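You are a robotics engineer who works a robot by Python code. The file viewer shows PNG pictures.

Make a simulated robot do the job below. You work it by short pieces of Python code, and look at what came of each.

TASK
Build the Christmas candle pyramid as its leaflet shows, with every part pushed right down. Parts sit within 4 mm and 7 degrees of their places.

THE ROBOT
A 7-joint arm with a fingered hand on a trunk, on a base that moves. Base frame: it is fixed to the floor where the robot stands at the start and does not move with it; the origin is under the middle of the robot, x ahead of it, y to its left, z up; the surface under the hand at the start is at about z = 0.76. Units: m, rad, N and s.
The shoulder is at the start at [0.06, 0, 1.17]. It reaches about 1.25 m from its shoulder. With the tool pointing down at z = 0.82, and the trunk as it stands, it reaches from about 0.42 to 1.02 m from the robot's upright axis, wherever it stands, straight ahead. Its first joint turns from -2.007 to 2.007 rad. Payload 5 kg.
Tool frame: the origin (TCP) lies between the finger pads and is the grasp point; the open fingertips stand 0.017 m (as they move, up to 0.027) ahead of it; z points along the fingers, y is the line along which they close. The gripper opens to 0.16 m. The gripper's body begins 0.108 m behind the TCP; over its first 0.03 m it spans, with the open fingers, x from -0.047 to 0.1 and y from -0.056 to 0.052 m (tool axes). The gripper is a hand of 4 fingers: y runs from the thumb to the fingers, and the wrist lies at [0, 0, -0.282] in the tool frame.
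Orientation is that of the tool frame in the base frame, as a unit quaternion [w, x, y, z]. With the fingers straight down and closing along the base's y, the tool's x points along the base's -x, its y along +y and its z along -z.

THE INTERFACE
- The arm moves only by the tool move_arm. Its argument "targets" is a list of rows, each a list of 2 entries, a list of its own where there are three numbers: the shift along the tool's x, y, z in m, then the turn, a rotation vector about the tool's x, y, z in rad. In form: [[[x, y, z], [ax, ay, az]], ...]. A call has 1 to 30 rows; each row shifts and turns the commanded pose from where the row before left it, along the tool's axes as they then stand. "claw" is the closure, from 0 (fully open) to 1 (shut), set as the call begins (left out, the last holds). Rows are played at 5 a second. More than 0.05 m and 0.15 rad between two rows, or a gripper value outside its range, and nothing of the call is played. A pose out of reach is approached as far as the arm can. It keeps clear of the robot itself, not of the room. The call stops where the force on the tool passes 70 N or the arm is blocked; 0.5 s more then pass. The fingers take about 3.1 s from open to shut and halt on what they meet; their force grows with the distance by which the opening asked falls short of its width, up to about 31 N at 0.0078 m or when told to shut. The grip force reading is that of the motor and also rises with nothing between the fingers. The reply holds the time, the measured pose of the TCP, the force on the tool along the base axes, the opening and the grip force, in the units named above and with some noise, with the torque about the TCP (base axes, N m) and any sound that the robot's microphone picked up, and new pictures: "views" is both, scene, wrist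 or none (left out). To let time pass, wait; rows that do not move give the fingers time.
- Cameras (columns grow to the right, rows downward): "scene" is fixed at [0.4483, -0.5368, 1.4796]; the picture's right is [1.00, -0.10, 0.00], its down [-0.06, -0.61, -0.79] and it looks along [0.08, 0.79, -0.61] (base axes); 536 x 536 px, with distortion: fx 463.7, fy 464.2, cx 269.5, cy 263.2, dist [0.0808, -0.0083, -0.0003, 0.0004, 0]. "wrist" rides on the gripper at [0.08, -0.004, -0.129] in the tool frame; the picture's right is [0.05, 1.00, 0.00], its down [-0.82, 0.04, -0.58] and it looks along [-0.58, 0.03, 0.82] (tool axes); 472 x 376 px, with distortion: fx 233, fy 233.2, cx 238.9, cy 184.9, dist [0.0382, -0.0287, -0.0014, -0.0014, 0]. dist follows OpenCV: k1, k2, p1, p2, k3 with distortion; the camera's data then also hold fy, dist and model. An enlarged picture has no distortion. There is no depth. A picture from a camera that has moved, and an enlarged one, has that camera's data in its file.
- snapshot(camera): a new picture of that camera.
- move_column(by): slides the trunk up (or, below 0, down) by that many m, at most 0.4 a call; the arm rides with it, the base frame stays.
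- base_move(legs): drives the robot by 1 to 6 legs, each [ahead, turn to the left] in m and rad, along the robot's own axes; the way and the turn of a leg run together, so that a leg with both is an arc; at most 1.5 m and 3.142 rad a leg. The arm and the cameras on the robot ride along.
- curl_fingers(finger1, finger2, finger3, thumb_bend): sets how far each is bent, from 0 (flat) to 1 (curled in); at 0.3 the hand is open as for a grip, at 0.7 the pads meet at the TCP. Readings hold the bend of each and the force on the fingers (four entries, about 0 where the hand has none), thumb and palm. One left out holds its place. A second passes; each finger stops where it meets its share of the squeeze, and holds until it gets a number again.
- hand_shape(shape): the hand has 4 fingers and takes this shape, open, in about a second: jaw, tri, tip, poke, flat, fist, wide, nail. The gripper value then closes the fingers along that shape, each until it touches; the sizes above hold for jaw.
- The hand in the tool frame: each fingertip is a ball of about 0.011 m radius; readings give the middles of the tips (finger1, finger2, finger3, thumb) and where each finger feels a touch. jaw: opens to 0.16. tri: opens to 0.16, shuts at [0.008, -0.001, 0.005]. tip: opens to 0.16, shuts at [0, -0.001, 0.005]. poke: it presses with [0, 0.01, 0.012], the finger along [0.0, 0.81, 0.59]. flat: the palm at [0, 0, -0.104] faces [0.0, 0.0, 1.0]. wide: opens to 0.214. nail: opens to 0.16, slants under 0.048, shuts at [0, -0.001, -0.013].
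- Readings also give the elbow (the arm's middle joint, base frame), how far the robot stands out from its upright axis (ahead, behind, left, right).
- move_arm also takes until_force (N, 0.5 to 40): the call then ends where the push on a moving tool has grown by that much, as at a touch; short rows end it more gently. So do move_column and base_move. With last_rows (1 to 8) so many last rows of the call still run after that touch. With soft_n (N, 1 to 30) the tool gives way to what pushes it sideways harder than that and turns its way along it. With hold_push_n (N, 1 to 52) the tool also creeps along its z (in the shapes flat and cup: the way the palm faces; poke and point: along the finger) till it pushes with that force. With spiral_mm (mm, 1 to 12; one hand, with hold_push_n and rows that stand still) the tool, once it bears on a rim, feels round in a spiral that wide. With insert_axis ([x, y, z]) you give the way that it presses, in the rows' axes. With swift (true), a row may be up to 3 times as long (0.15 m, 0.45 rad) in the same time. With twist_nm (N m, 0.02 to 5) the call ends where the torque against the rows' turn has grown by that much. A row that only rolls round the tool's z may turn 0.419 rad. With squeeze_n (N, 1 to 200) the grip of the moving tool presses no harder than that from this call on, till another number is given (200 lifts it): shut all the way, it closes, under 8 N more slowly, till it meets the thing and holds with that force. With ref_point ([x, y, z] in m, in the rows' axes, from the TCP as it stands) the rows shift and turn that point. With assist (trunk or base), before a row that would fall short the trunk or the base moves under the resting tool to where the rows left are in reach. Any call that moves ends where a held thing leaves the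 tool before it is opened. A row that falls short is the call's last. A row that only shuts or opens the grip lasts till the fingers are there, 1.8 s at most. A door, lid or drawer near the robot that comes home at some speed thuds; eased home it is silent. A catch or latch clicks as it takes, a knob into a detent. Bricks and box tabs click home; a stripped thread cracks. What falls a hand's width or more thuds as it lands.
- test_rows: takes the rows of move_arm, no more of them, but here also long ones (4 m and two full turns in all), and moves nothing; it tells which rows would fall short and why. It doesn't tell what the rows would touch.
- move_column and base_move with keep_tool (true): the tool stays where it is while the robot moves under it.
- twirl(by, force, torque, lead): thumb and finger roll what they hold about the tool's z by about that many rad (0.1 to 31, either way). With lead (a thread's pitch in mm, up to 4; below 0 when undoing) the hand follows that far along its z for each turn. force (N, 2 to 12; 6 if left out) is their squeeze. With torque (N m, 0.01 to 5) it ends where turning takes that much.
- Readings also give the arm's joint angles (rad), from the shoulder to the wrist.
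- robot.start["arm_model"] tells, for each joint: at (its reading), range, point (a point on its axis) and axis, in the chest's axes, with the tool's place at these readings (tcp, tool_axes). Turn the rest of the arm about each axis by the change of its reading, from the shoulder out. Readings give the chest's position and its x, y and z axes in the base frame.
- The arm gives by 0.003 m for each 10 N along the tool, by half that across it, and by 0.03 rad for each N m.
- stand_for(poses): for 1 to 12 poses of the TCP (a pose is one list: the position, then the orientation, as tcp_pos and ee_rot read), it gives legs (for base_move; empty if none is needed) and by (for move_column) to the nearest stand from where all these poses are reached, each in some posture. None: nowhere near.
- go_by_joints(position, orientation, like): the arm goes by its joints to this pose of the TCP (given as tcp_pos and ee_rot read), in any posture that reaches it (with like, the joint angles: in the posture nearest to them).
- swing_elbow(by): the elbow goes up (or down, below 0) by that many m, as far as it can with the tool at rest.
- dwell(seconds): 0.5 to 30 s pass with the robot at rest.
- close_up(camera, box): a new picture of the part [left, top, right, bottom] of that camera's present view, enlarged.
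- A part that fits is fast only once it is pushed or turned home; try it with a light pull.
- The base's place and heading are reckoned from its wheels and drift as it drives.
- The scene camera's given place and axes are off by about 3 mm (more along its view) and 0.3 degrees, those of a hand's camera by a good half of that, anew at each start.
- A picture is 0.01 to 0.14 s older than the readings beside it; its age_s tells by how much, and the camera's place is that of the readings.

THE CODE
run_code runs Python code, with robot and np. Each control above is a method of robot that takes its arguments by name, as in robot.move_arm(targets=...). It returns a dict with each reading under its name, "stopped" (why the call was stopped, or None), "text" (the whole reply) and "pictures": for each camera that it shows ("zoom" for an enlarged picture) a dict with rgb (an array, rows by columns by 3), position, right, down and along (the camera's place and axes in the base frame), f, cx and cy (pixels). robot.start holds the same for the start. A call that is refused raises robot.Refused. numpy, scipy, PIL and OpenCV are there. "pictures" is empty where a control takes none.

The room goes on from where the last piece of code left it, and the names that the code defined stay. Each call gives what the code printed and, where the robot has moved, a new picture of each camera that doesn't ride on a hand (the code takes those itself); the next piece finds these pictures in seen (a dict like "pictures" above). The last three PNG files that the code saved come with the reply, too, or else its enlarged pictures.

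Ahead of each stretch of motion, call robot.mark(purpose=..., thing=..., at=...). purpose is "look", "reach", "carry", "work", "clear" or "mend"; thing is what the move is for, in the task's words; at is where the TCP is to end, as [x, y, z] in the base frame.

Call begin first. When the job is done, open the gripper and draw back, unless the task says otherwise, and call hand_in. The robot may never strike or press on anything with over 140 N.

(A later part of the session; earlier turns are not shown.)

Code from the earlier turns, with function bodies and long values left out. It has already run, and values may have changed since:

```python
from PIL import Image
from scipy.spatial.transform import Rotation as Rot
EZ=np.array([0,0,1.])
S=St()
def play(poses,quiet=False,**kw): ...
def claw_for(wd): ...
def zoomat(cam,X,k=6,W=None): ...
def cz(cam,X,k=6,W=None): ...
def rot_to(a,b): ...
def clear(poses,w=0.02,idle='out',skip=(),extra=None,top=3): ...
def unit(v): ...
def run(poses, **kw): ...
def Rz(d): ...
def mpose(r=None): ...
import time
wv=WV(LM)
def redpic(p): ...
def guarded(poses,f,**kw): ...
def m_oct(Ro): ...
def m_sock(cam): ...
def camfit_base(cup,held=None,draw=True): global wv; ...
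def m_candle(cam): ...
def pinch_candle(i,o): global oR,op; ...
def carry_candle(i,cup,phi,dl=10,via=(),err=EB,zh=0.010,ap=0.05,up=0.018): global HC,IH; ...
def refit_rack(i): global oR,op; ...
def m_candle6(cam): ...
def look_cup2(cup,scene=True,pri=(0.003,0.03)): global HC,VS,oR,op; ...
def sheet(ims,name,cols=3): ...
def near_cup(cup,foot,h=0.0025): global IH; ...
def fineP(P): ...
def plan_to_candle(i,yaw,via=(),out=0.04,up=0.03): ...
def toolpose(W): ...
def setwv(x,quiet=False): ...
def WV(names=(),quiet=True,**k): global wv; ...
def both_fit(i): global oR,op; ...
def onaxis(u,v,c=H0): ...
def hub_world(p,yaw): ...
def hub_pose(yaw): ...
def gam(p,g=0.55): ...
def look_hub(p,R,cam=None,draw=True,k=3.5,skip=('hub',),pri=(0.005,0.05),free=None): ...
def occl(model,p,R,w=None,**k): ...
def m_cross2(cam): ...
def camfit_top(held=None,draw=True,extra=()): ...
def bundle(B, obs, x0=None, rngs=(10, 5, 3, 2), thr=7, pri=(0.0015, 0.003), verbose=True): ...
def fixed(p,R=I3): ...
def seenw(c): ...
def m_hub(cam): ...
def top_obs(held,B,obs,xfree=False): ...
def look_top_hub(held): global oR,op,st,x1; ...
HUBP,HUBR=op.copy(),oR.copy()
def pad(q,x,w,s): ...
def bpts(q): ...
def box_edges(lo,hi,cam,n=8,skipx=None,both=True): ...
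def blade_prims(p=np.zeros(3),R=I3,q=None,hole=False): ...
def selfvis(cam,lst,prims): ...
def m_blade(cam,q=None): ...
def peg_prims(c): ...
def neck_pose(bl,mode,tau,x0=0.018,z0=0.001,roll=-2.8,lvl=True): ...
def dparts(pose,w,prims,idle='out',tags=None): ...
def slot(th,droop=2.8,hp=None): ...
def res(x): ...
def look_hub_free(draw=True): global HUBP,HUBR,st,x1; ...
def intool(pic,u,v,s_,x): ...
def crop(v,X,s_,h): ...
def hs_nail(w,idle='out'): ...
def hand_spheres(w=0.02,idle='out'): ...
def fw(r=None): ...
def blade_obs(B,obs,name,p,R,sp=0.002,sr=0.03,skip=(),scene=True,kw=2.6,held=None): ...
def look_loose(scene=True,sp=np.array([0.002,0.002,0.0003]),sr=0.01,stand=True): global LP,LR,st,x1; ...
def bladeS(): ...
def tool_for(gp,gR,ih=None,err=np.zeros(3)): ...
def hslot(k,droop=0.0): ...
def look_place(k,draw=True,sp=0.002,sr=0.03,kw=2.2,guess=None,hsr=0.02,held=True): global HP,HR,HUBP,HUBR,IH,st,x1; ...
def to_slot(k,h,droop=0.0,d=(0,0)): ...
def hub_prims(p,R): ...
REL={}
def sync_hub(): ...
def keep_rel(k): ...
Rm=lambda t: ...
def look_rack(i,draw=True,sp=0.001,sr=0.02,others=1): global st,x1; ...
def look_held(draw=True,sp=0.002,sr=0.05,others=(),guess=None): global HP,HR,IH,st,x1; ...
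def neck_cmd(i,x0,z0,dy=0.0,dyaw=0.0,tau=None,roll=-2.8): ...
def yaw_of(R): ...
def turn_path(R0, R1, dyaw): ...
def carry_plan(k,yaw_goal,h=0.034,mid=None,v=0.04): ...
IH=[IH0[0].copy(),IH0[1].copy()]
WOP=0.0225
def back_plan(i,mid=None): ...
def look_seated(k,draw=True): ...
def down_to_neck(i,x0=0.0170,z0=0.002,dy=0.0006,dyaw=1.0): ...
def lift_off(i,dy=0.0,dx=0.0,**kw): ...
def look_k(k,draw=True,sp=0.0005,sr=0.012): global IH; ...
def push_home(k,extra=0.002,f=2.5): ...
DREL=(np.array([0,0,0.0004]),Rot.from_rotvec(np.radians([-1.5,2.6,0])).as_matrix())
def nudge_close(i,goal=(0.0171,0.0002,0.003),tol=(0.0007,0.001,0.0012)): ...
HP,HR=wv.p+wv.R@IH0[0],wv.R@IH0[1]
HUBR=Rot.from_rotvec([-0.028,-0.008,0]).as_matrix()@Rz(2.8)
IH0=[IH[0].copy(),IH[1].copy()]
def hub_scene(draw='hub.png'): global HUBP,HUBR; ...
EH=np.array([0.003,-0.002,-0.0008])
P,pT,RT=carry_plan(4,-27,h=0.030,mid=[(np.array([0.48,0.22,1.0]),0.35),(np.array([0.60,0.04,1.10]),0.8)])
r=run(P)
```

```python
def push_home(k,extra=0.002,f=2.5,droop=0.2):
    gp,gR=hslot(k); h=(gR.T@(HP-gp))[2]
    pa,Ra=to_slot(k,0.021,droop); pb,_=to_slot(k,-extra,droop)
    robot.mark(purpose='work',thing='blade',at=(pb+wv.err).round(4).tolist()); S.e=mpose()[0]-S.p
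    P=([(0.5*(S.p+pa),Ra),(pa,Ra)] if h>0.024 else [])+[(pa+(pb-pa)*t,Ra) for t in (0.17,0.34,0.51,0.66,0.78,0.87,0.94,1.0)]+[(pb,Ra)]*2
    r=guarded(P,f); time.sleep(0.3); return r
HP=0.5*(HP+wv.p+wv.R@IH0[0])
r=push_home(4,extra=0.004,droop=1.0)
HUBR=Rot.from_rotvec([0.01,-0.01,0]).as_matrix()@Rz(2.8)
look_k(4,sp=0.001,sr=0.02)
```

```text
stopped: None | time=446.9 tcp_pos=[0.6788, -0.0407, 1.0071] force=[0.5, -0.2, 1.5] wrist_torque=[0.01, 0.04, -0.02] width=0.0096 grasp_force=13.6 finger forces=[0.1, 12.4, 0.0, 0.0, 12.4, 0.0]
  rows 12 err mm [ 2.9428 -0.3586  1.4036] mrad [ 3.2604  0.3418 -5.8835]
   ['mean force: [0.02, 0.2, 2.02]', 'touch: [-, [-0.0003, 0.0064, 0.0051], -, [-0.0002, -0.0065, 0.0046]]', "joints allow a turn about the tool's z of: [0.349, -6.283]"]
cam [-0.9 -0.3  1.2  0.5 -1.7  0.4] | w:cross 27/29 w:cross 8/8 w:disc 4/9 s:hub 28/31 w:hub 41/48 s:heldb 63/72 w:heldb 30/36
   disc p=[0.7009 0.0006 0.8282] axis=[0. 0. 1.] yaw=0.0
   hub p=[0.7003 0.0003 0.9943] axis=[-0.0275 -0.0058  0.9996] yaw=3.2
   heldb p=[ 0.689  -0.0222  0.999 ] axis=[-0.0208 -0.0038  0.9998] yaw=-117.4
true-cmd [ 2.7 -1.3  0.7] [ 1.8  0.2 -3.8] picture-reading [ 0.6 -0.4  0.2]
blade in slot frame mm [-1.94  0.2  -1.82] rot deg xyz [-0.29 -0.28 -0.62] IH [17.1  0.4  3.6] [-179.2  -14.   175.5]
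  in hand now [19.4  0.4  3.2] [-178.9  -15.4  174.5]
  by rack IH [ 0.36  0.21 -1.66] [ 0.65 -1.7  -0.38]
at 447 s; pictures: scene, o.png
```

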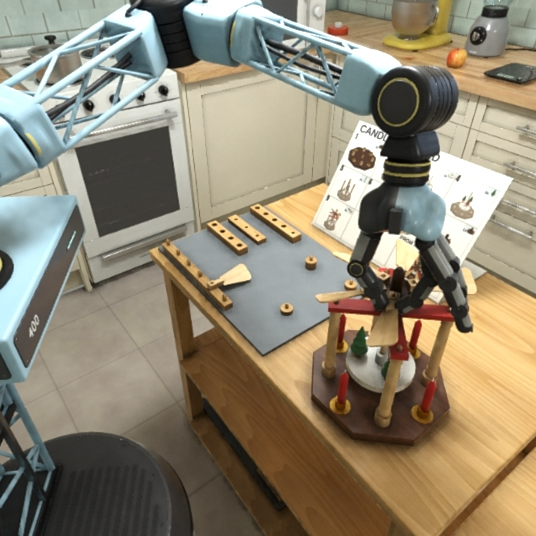

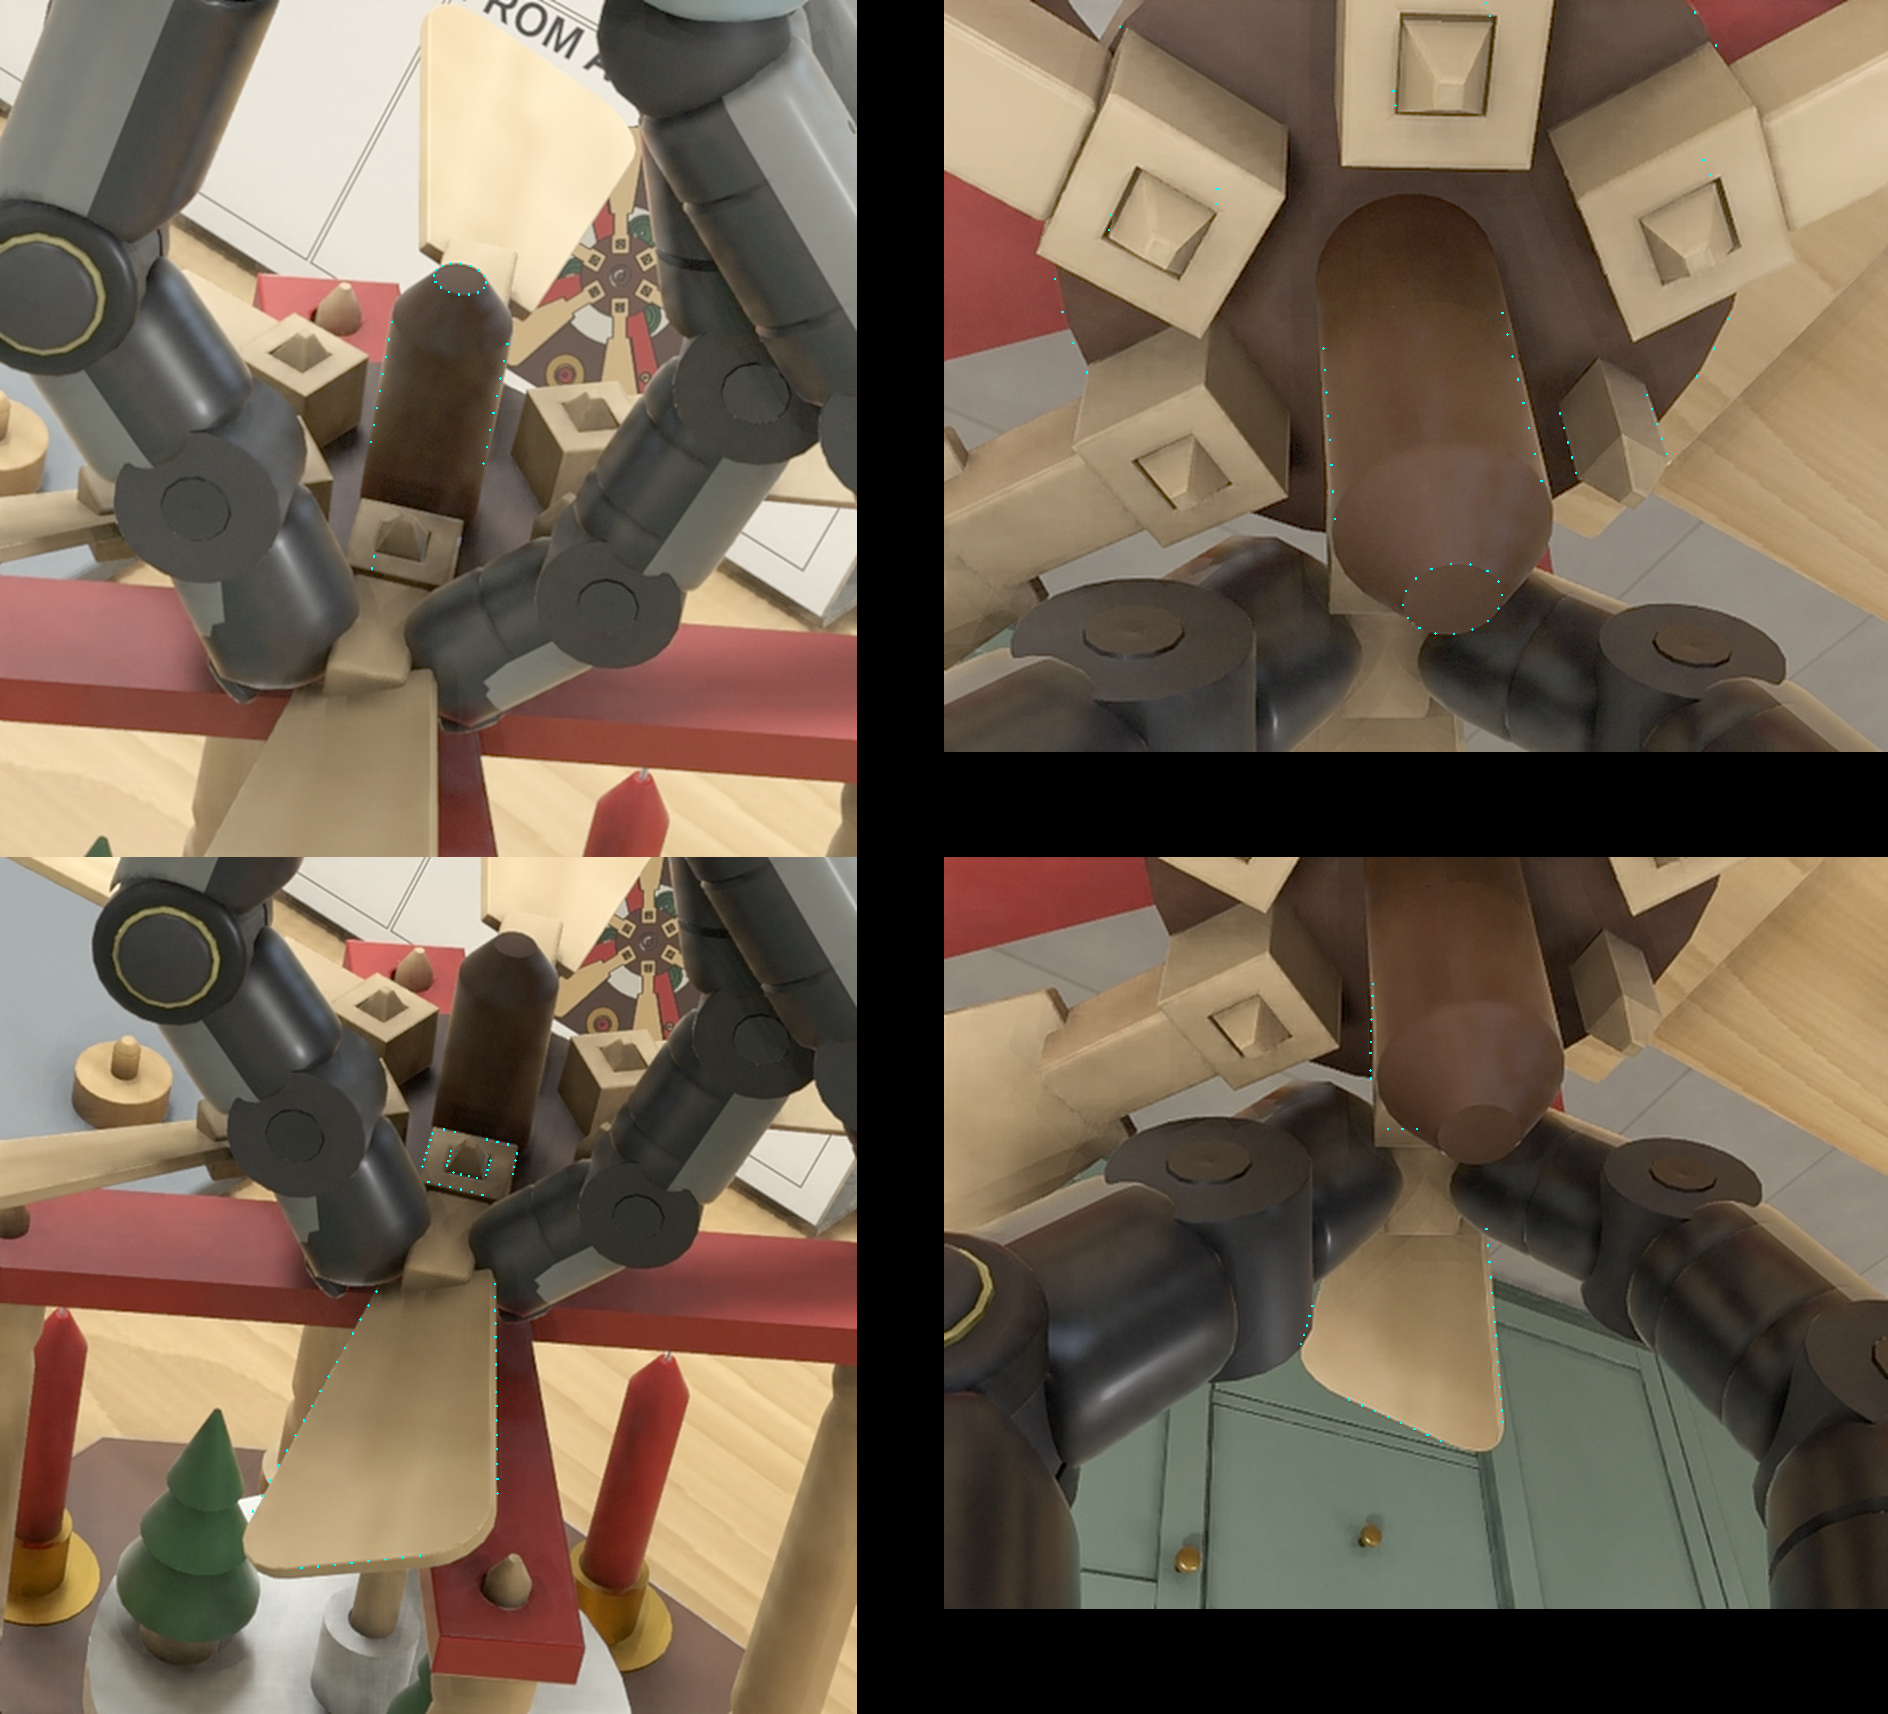

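```python
REL[4]=DREL; sync_hub(); YAWNOW=-26; ER=np.array([0.0048,0.0,-0.0012])
Hs=(HUBP.copy(),HUBR.copy())
for ax in ((-0.025,0.012),(0.015,-0.025)):
    HUBR=rot_to(EZ,unit(np.array([ax[0],ax[1],1.0])))@Rz(3.2); sync_hub()
    for tilt in (-11,-14,-17):
        ih=[np.array([0.0172,0.0003,0.003]),Rot.from_euler('ZYX',[-179,tilt,175.5],degrees=True).as_matrix()]
        pT_,RT_=tool_for(*hslot(5,1.0),ih=ih)
        print(ax,tilt,'shut',clear([(pT_+[0,0,z],RT_) for z in (-0.002,0,0.01,0.02)],w=0.0095,idle='both',skip=('hub',),top=3),'open',clear([(pT_+[0,0,z],RT_) for z in (-0.001,0.005,0.01,0.02)],w=0.0235,idle='both',skip=('hub',),top=2))
HUBP,HUBR=Hs; sync_hub()
P1,P2,pg=back_plan(0,mid=[(np.array([0.60,0.04,1.10]),0.2),(np.array([0.48,0.20,1.0]),0.7)])
```

```text
(-0.025, 0.012) -11 shut [(5.8, 'pb4', 'thumbtip', 0), (7.5, 'pb0', 'f2tip', 0), (23.3, 'cross', 'thumbtip', 0)] open [(2.1, 'pb4', 'thumbtip', 0), (6.1, 'pb0', 'f2tip', 0)]
(-0.025, 0.012) -14 shut [(5.3, 'pb4', 'thumbtip', 0), (7.0, 'pb0', 'f2tip', 0), (24.0, 'cross', 'thumbtip', 0)] open [(2.1, 'pb4', 'thumbtip', 0), (6.0, 'pb0', 'f2tip', 0)]
(-0.025, 0.012) -17 shut [(4.7, 'pb4', 'thumbtip', 0), (6.6, 'pb0', 'f2tip', 0), (24.8, 'cross', 'thumbtip', 0)] open [(2.1, 'pb4', 'thumbtip', 0), (5.9, 'pb0', 'f2tip', 0)]
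(0.015, -0.025) -11 shut [(5.9, 'pb4', 'thumb', 0), (7.6, 'pb0', 'f2tip', 0), (21.5, 'cross', 'thumbtip', 0)] open [(2.2, 'pb4', 'thumbtip', 0), (6.2, 'pb0', 'f2tip', 0)]
(0.015, -0.025) -14 shut [(5.4, 'pb4', 'thumbtip', 0), (7.1, 'pb0', 'f2tip', 0), (22.2, 'cross', 'thumbtip', 0)] open [(2.1, 'pb4', 'thumbtip', 0), (6.0, 'pb0', 'f2tip', 0)]
(0.015, -0.025) -17 shut [(4.8, 'pb4', 'thumbtip', 0), (6.7, 'pb0', 'f2tip', 0), (22.9, 'cross', 'thumbtip', 0)] open [(2.1, 'pb4', 'thumbtip', 0), (5.9, 'pb0', 'f2tip', 0)]
turn 150
leave [(2.2, 'pb3', 'thumbtip', 0), (2.3, 'pb4', 'f2tip', 3), (3.5, 'hub', 'thumbtip', 0)]
23 path [(19.9, 'pegs', 'idle', 66), (20.1, 'blade0', 'thumbtip', 66), (28.8, 'brack', 'thumbtip', 66)]
every row is in reach
at 447 s; pictures: scene
```

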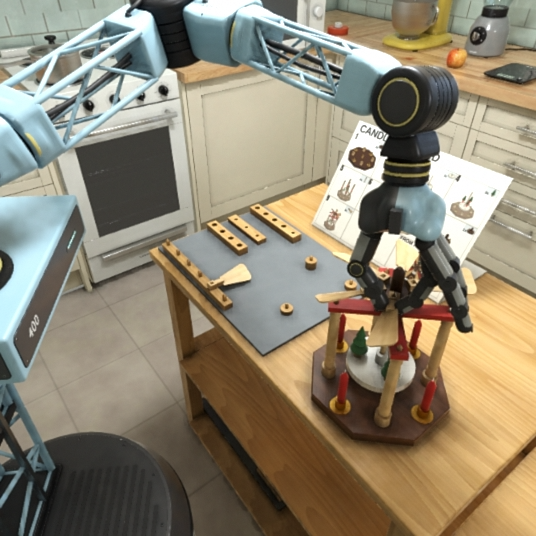

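```python
robot.mark(purpose='clear',thing='blade',at=P1[-1][0].round(4).tolist())
r=play(P1,claw=claw_for(WOP)); time.sleep(0.3); assert not r['stopped']
look_seated(4); Image.open('o.png').save('seat.png')
assert abs(REL[4][0][2])<0.0025
robot.mark(purpose='reach',thing='blade',at=pg.round(4).tolist())
r=run(P2); time.sleep(0.4); assert not r['stopped']; print(r['joint angles'],fw())
look_rack(0,others=0,sp=0.0003,sr=0.01)
```

```text
stopped: None | time=449.4 tcp_pos=[0.6769, -0.0421, 1.0424] force=[-0.4, 0.4, 0.5] wrist_torque=[0.0, 0.0, -0.02] width=0.0216 grasp_force=0.1 finger forces=[0.0, 0.0, 0.0, 0.0, 0.1, 0.0]
  rows 6 err mm [2.9596 0.197  1.7175] mrad [ 4.2995 -1.3448 -5.6565]
   ["joints allow a turn about the tool's z of: [0.349, -6.283]"]
cam [-0.8  0.3  1.1  2.7  0.5  0.2] | w:cross 31/33 w:cross 12/21 w:cross 4/6 s:hub 60/70 w:hub 26/46 s:heldb 81/89 w:heldb 55/67
   hub p=[0.6991 0.0003 0.9941] axis=[-0.0273  0.0171  0.9995] yaw=3.2
   heldb p=[ 0.6869 -0.0232  1.001 ] axis=[-0.0237 -0.0465  0.9986] yaw=-116.9
true-cmd [ 3.1 -1.4  0.7] [-0.4  1.2 -3.8] picture-reading [ 1.5 -0.8 -0.8]
blade in slot frame mm [-0.53 -0.04 -0.13] rot deg xyz [-1.83  3.16 -0.18] IH [17.1  0.4  3.6] [-179.2  -14.   175.5]
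stopped: None | time=454.4 tcp_pos=[0.4092, 0.2862, 0.8341] force=[0.1, -0.1, 0.5] wrist_torque=[0.03, 0.01, 0.01] width=0.0216 grasp_force=0.1 finger forces=[0.0, 0.0, 0.1, 0.1, 0.0, 0.0]
  rows 23 err mm [ 4.7708 -0.2924 -0.4216] mrad [-4.2015 -4.5845 -5.237 ]
   ["joints allow a turn about the tool's z of: [5.934, -3.142]"]
[-1.531, 0.876, -0.951, 2.477, -1.3, -0.682, 0.042] 0.0239
cam [-0.1 -0.3 -0.   0.7 -1.2  1.3] | s:blade0 105/117 w:blade0 85/90
   blade0 p=[0.3955 0.2802 0.7928] axis=[0.0338 0.0285 0.999 ] yaw=32.4
true-cmd [ 4.8  0.1 -0.6] [-5.7 -6.5  0.1] picture-reading [0.2 0.4 0. ]
pinch point in blade frame [15.67  0.1  37.63] ball mid [16.35 -0.91 37.08] tool y in blade [-0.026  0.999  0.044]
at 454 s; pictures: scene, seat.png, o.png
```

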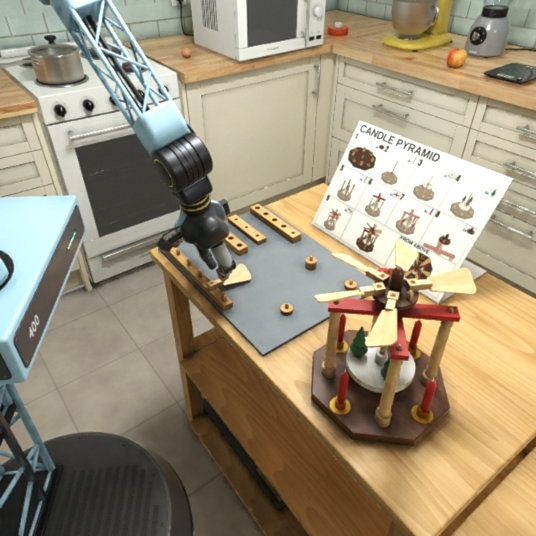

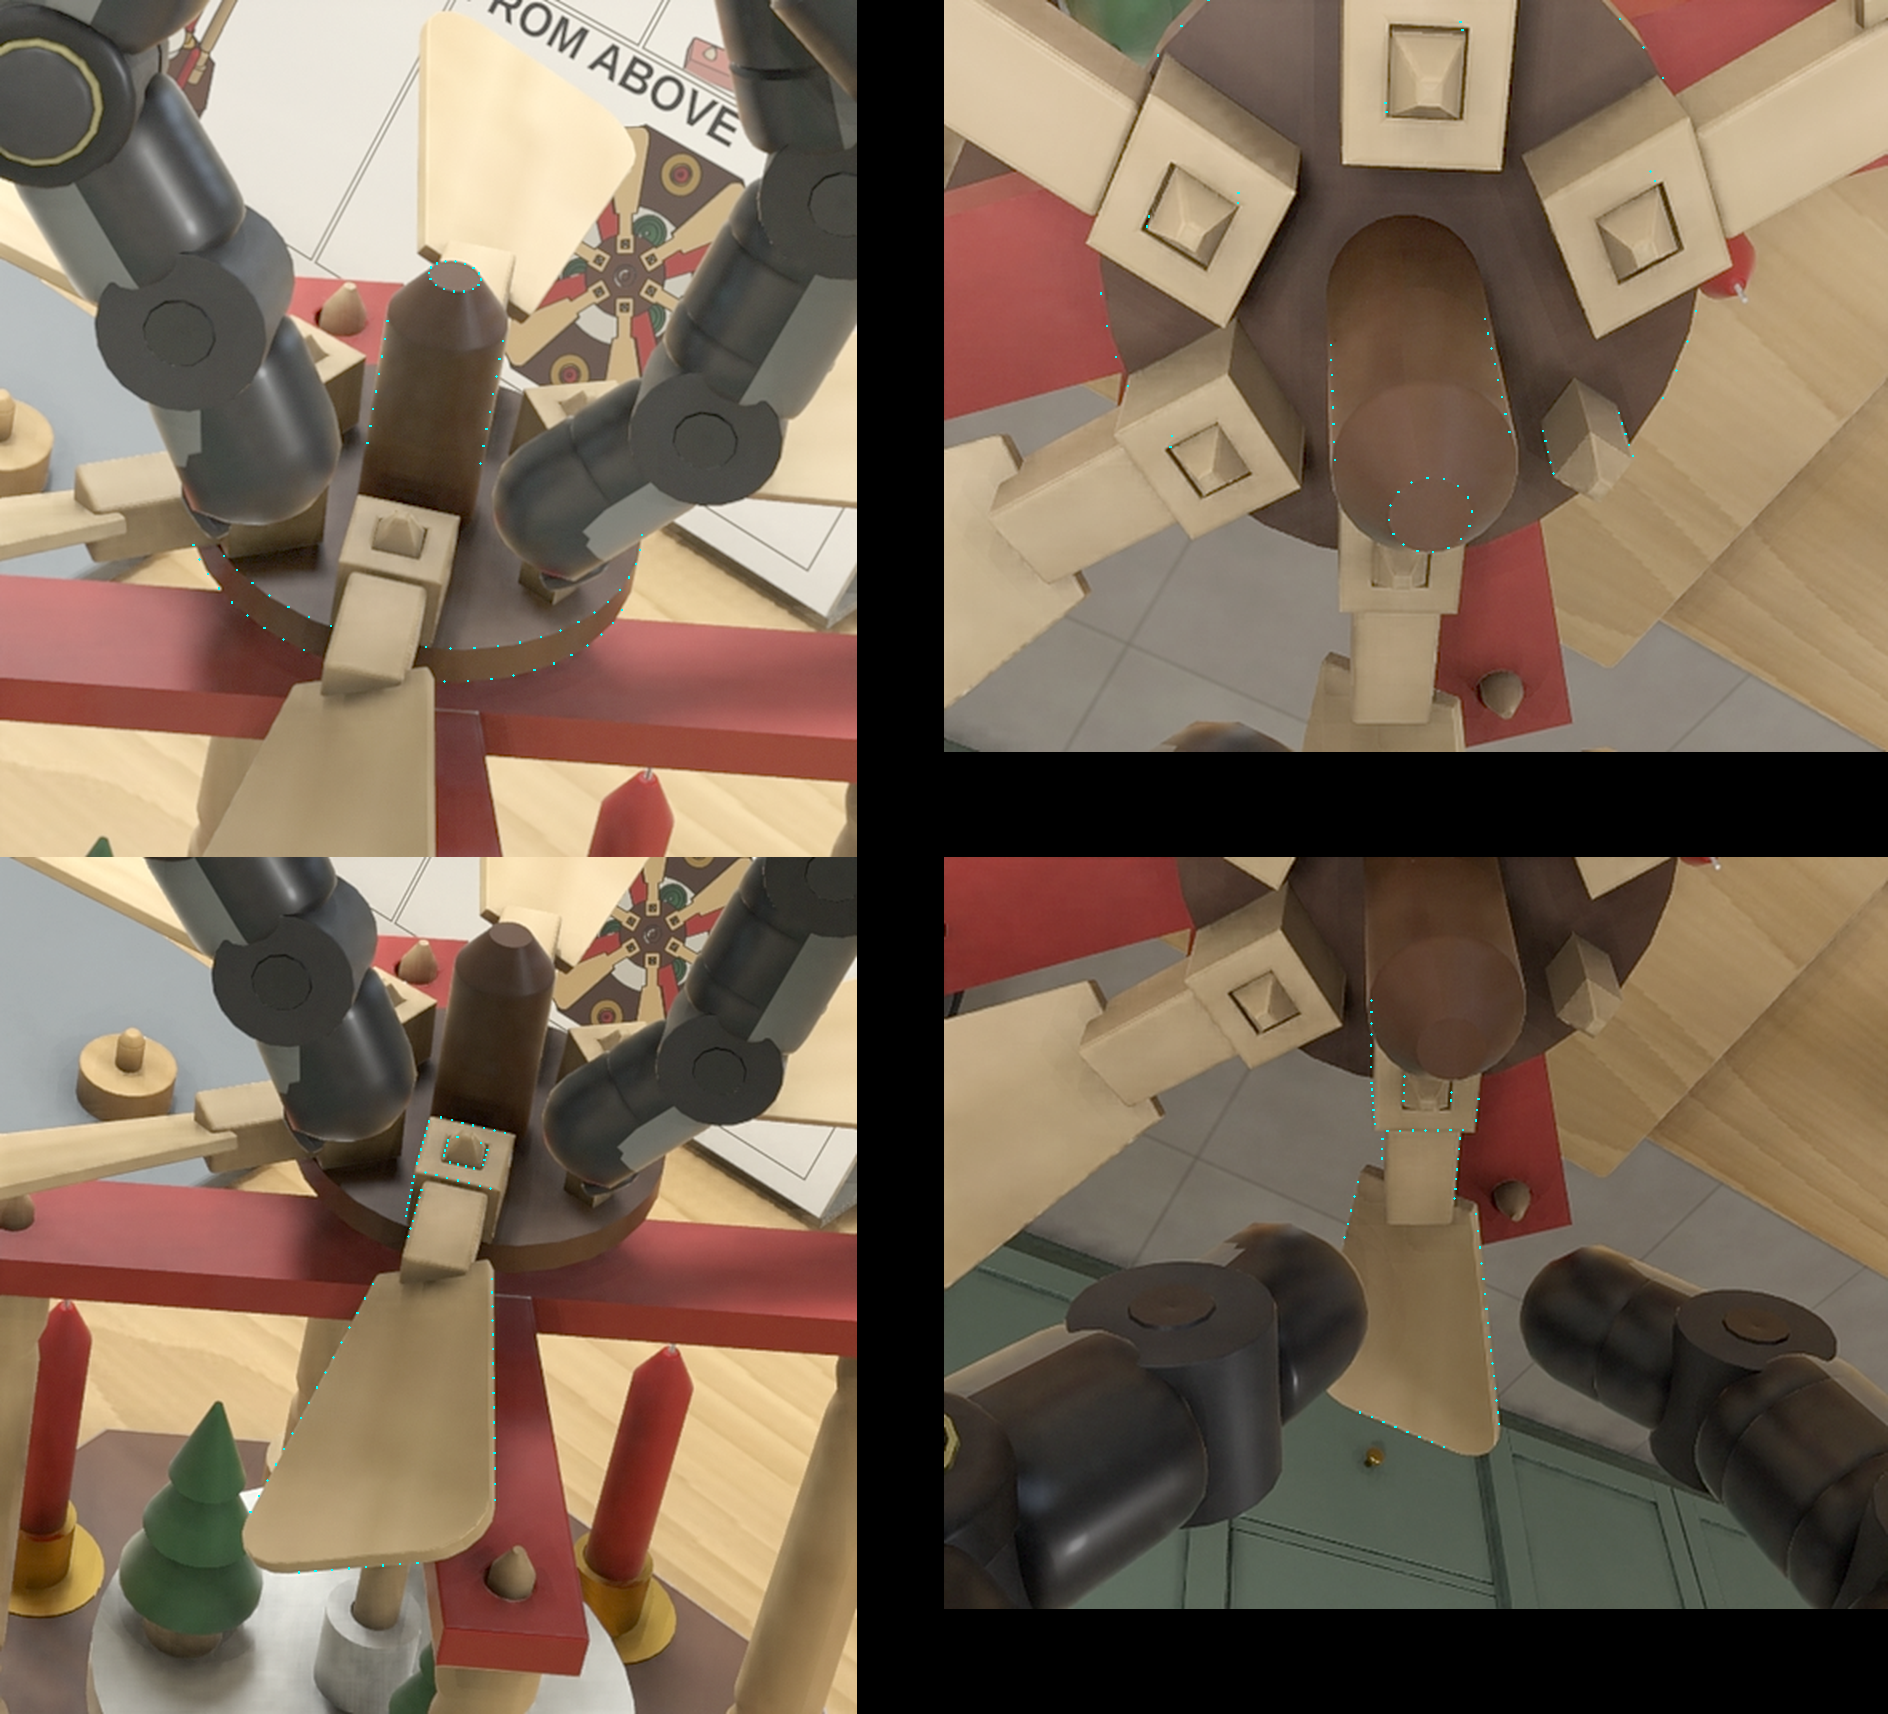

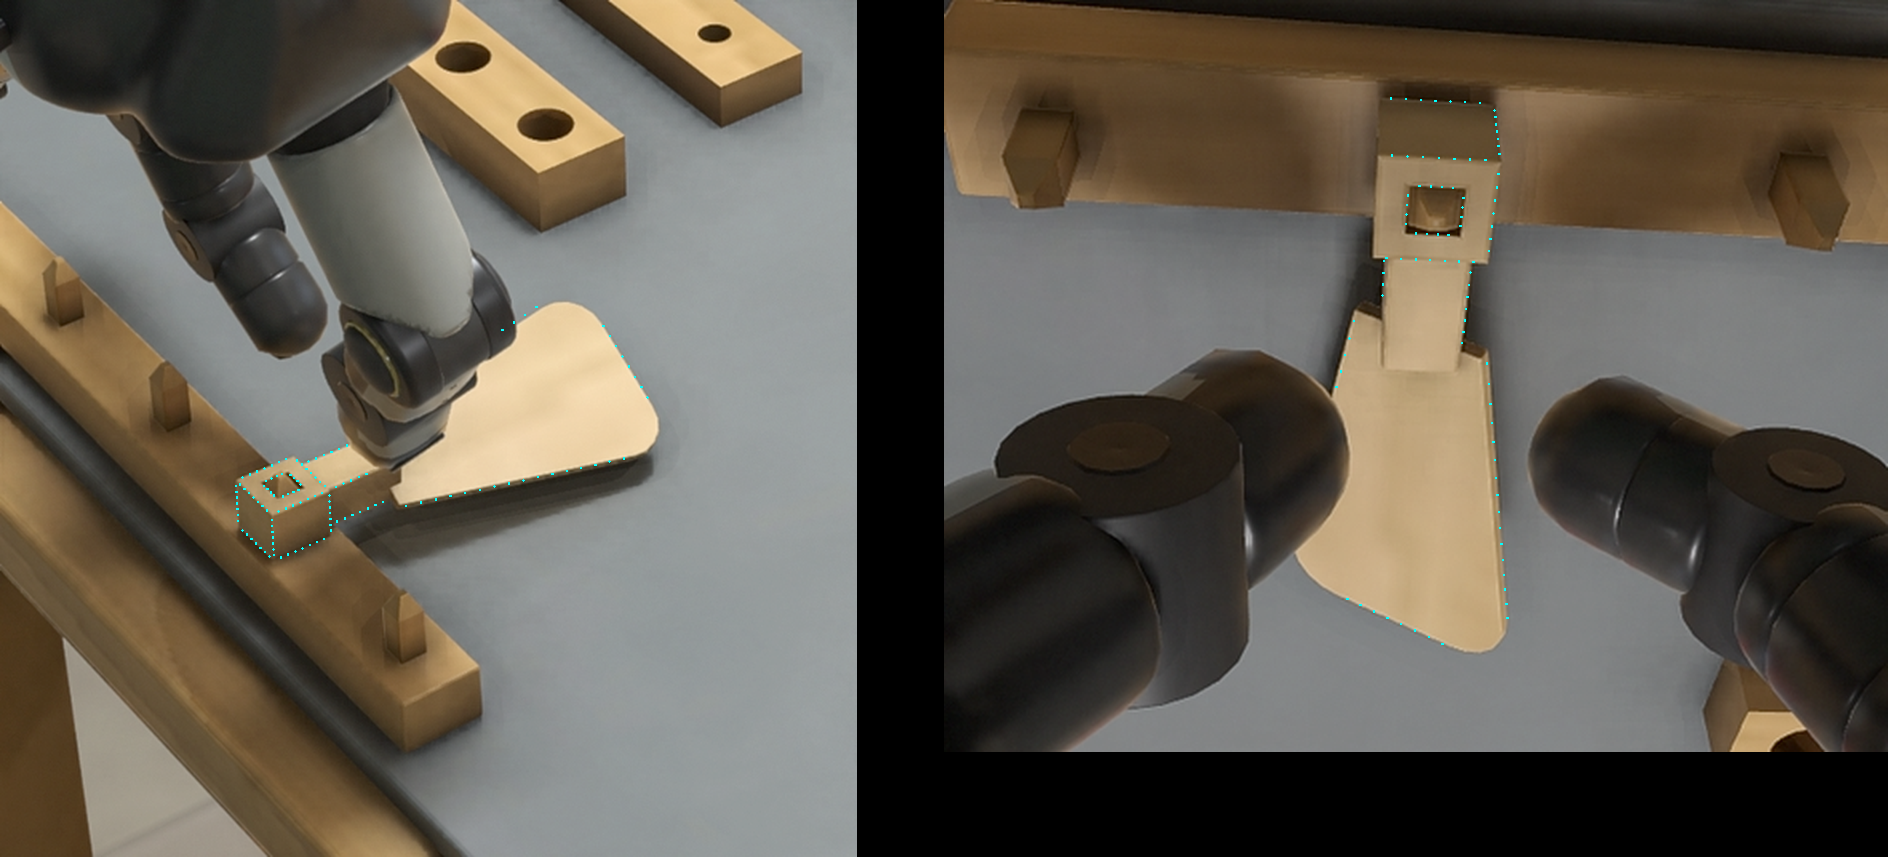

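```python
REL[4]=(np.array([0,0,0.0004]),REL[4][1]); sync_hub()
r=down_to_neck(0,x0=0.0168,z0=0.0022,dy=0.0,dyaw=0.5)
look_rack(0,draw=False,others=0,sp=0.0003,sr=0.01)
r=nudge_close(0,goal=(0.0172,0.0001,0.0028),tol=(0.0007,0.0012,0.0012))
```

```text
[(-1.6, 'brack', 'thumbtip', 15), (3.4, 'blade0', 'f2tip', 13), (7.4, 'mat', 'thumbtip', 15)] every row is in reach
stopped: None | time=456.4 tcp_pos=[0.4102, 0.2878, 0.8004] force=[0.7, 0.5, 0.1] wrist_torque=[-0.03, -0.04, 0.02] width=0.0218 grasp_force=0.0 finger forces=[0.0, 0.0, 0.0, 0.0, 1.5, 0.0]
  rows 6 err mm [5.9272 1.8303 1.3146] mrad [-2.1825 -2.4874  1.1497]
   ['touch: [-, -, -, [0.0097, -0.0238, 0.0121]]', "joints allow a turn about the tool's z of: [6.283, -3.142]"]
[-1.492, 0.967, -0.899, 2.461, -1.183, -0.737, -0.037]
cam [-0.   0.2 -0.6  0.6 -1.7  1.7] | s:blade0 84/98 w:blade0 80/102
   blade0 p=[0.3954 0.2802 0.7928] axis=[0.0374 0.0278 0.9989] yaw=31.9
true-cmd [5.2 0.3 0.1] [-1.  -4.7  6.1] picture-reading [-0.4 -1.5 -1.8]
pinch point in blade frame [17.26  0.11  2.97] ball mid [17.95 -0.89  2.41] tool y in blade [-0.036  0.998  0.055]
stopped: None | time=458.3 tcp_pos=[0.4101, 0.2878, 0.8002] force=[0.9, 0.6, 0.9] wrist_torque=[-0.02, -0.03, 0.02] width=0.0083 grasp_force=6.3 finger forces=[0.1, 6.1, 0.1, 0.0, 7.2, 0.1]
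  rows 3 err mm [5.8272 1.8298 1.1146] mrad [-2.2939 -2.3032  0.5861]
   ['mean force: [1.13, 0.21, 1.05]', 'touch: [-, [-0.0004, 0.0048, 0.0056], -, [0.0008, -0.0079, 0.0059]]', "joints allow a turn about the tool's z of: [6.283, -3.142]"]
[[0.0299, 0.1012, 0.0025], [-0.0002, 0.0131, 0.0057], [-0.0302, 0.1008, 0.002], [-0.0005, -0.0173, 0.0036]] [0.22, 0.69, 0.22, 0.67]
cam [ 0.2  0.2 -0.4  0.6 -1.9  1.7] | s:heldb 70/80 w:heldb 58/70
   heldb p=[0.3952 0.2807 0.7931] axis=[0.0329 0.0144 0.9994] yaw=31.3
true-cmd [ 5.   0.7 -0.2] [-0.5 -4.3  6.1] picture-reading [-0.5 -1.5 -1.8]
ypr [31.3  2.   0.3] pinch in blade [17.3  0.2  2.1] IH [17.3  0.2  2.8] [-177.3  -14.   176.6]
touch [None, array([17.6,  5.3,  1.8]), None, array([17.1, -7.4,  0.7])]
at 458 s; pictures: scene, o.png
```

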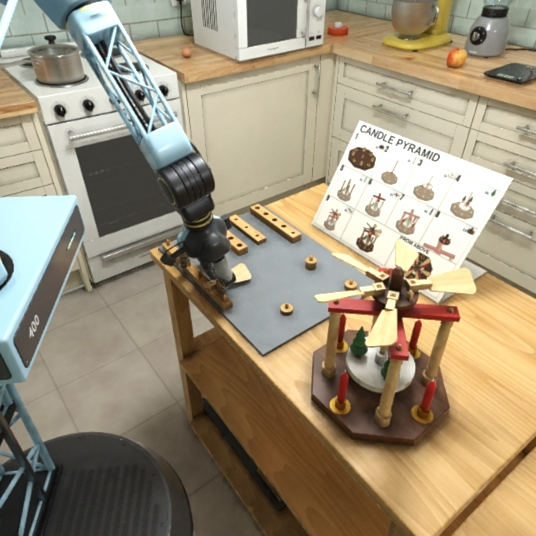

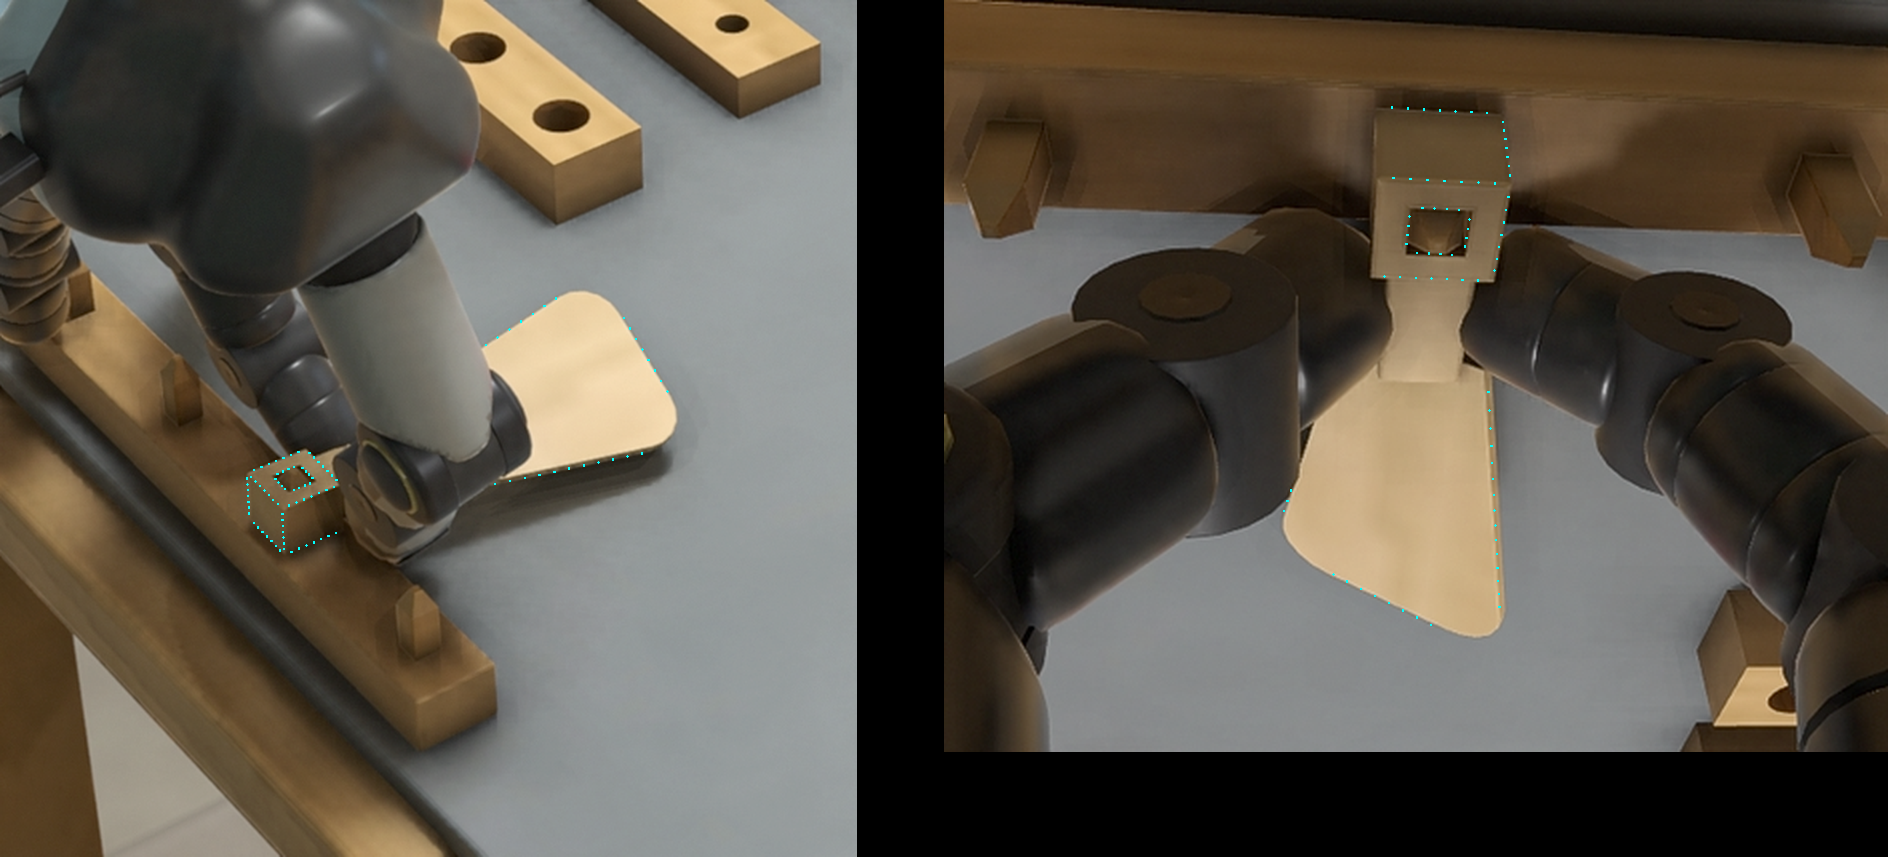

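```python
r=lift_off(0)
IH0=[IH[0].copy(),IH[1].copy()]
hub_scene()
EH=np.array([0.003,-0.0015,-0.0005])
P,pT,RT=carry_plan(5,33,h=0.030,mid=[(np.array([0.49,0.19,1.02]),0.35),(np.array([0.63,0.03,1.115]),0.8)])
```

```text
stopped: None | time=460.1 tcp_pos=[0.4084, 0.2863, 0.8255] force=[-0.6, -0.2, 0.1] wrist_torque=[0.01, -0.03, 0.0] width=0.0091 grasp_force=5.9 finger forces=[0.0, 6.1, 0.0, 0.0, 6.0, 0.1]
  rows 7 err mm [4.1341 0.3221 0.4146] mrad [-1.6107 -4.3923  1.0368]
   ['touch: [-, [0.0003, 0.0044, 0.0062], -, [0.0, -0.0066, 0.0038]]', "joints allow a turn about the tool's z of: [6.109, -3.142]"]
cam [-0.2 -0.5  0.2  1.  -1.9  1.8] | s:heldb 87/91 w:heldb 61/74
   heldb p=[0.3951 0.281  0.819 ] axis=[0.0363 0.0112 0.9993] yaw=31.2
true-cmd [ 4.8  0.9 -0.5] [-0.4 -4.6  4.4] picture-reading [ 0.7  0.6 -0.5]
ypr [31.2  2.1  0.5] pinch in blade [17.2  0.3  2. ] IH [17.1  0.2  2.7] [-177.2  -14.1  176.9]
touch [None, array([16.9,  5. ,  1. ]), None, array([17.2, -6.1,  2.9])]
cam [0. 0. 0. 0. 0. 0.] | s:hub 75/83
   hub p=[0.699  0.0002 0.9942] axis=[-0.0283  0.0156  0.9995] yaw=3.3
yaw 123 -> 36
18 path [(4.5, 'hub', 'held', 51), (16.5, 'pb4', 'held', 51), (17.1, 'pb0', 'held', 51)]
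seat [(2.6, 'hub', 'thumbtip', 0), (6.4, 'pb0', 'f2tip', 0), (6.8, 'pb4', 'thumbtip', 0), (26.6, 'cross', 'thumbtip', 0)]
open 0.018 [(3.8, 'hub', 'thumbtip', 0), (5.9, 'pb0', 'f2tip', 0), (6.2, 'pb4', 'thumbtip', 0)]
open 0.024 [(4.0, 'pb4', 'thumbtip', 0), (4.6, 'pb0', 'f2tip', 0), (4.9, 'hub', 'thumbtip', 0)]
every row is in reach
at 460 s; pictures: scene, o.png, hub.png
```

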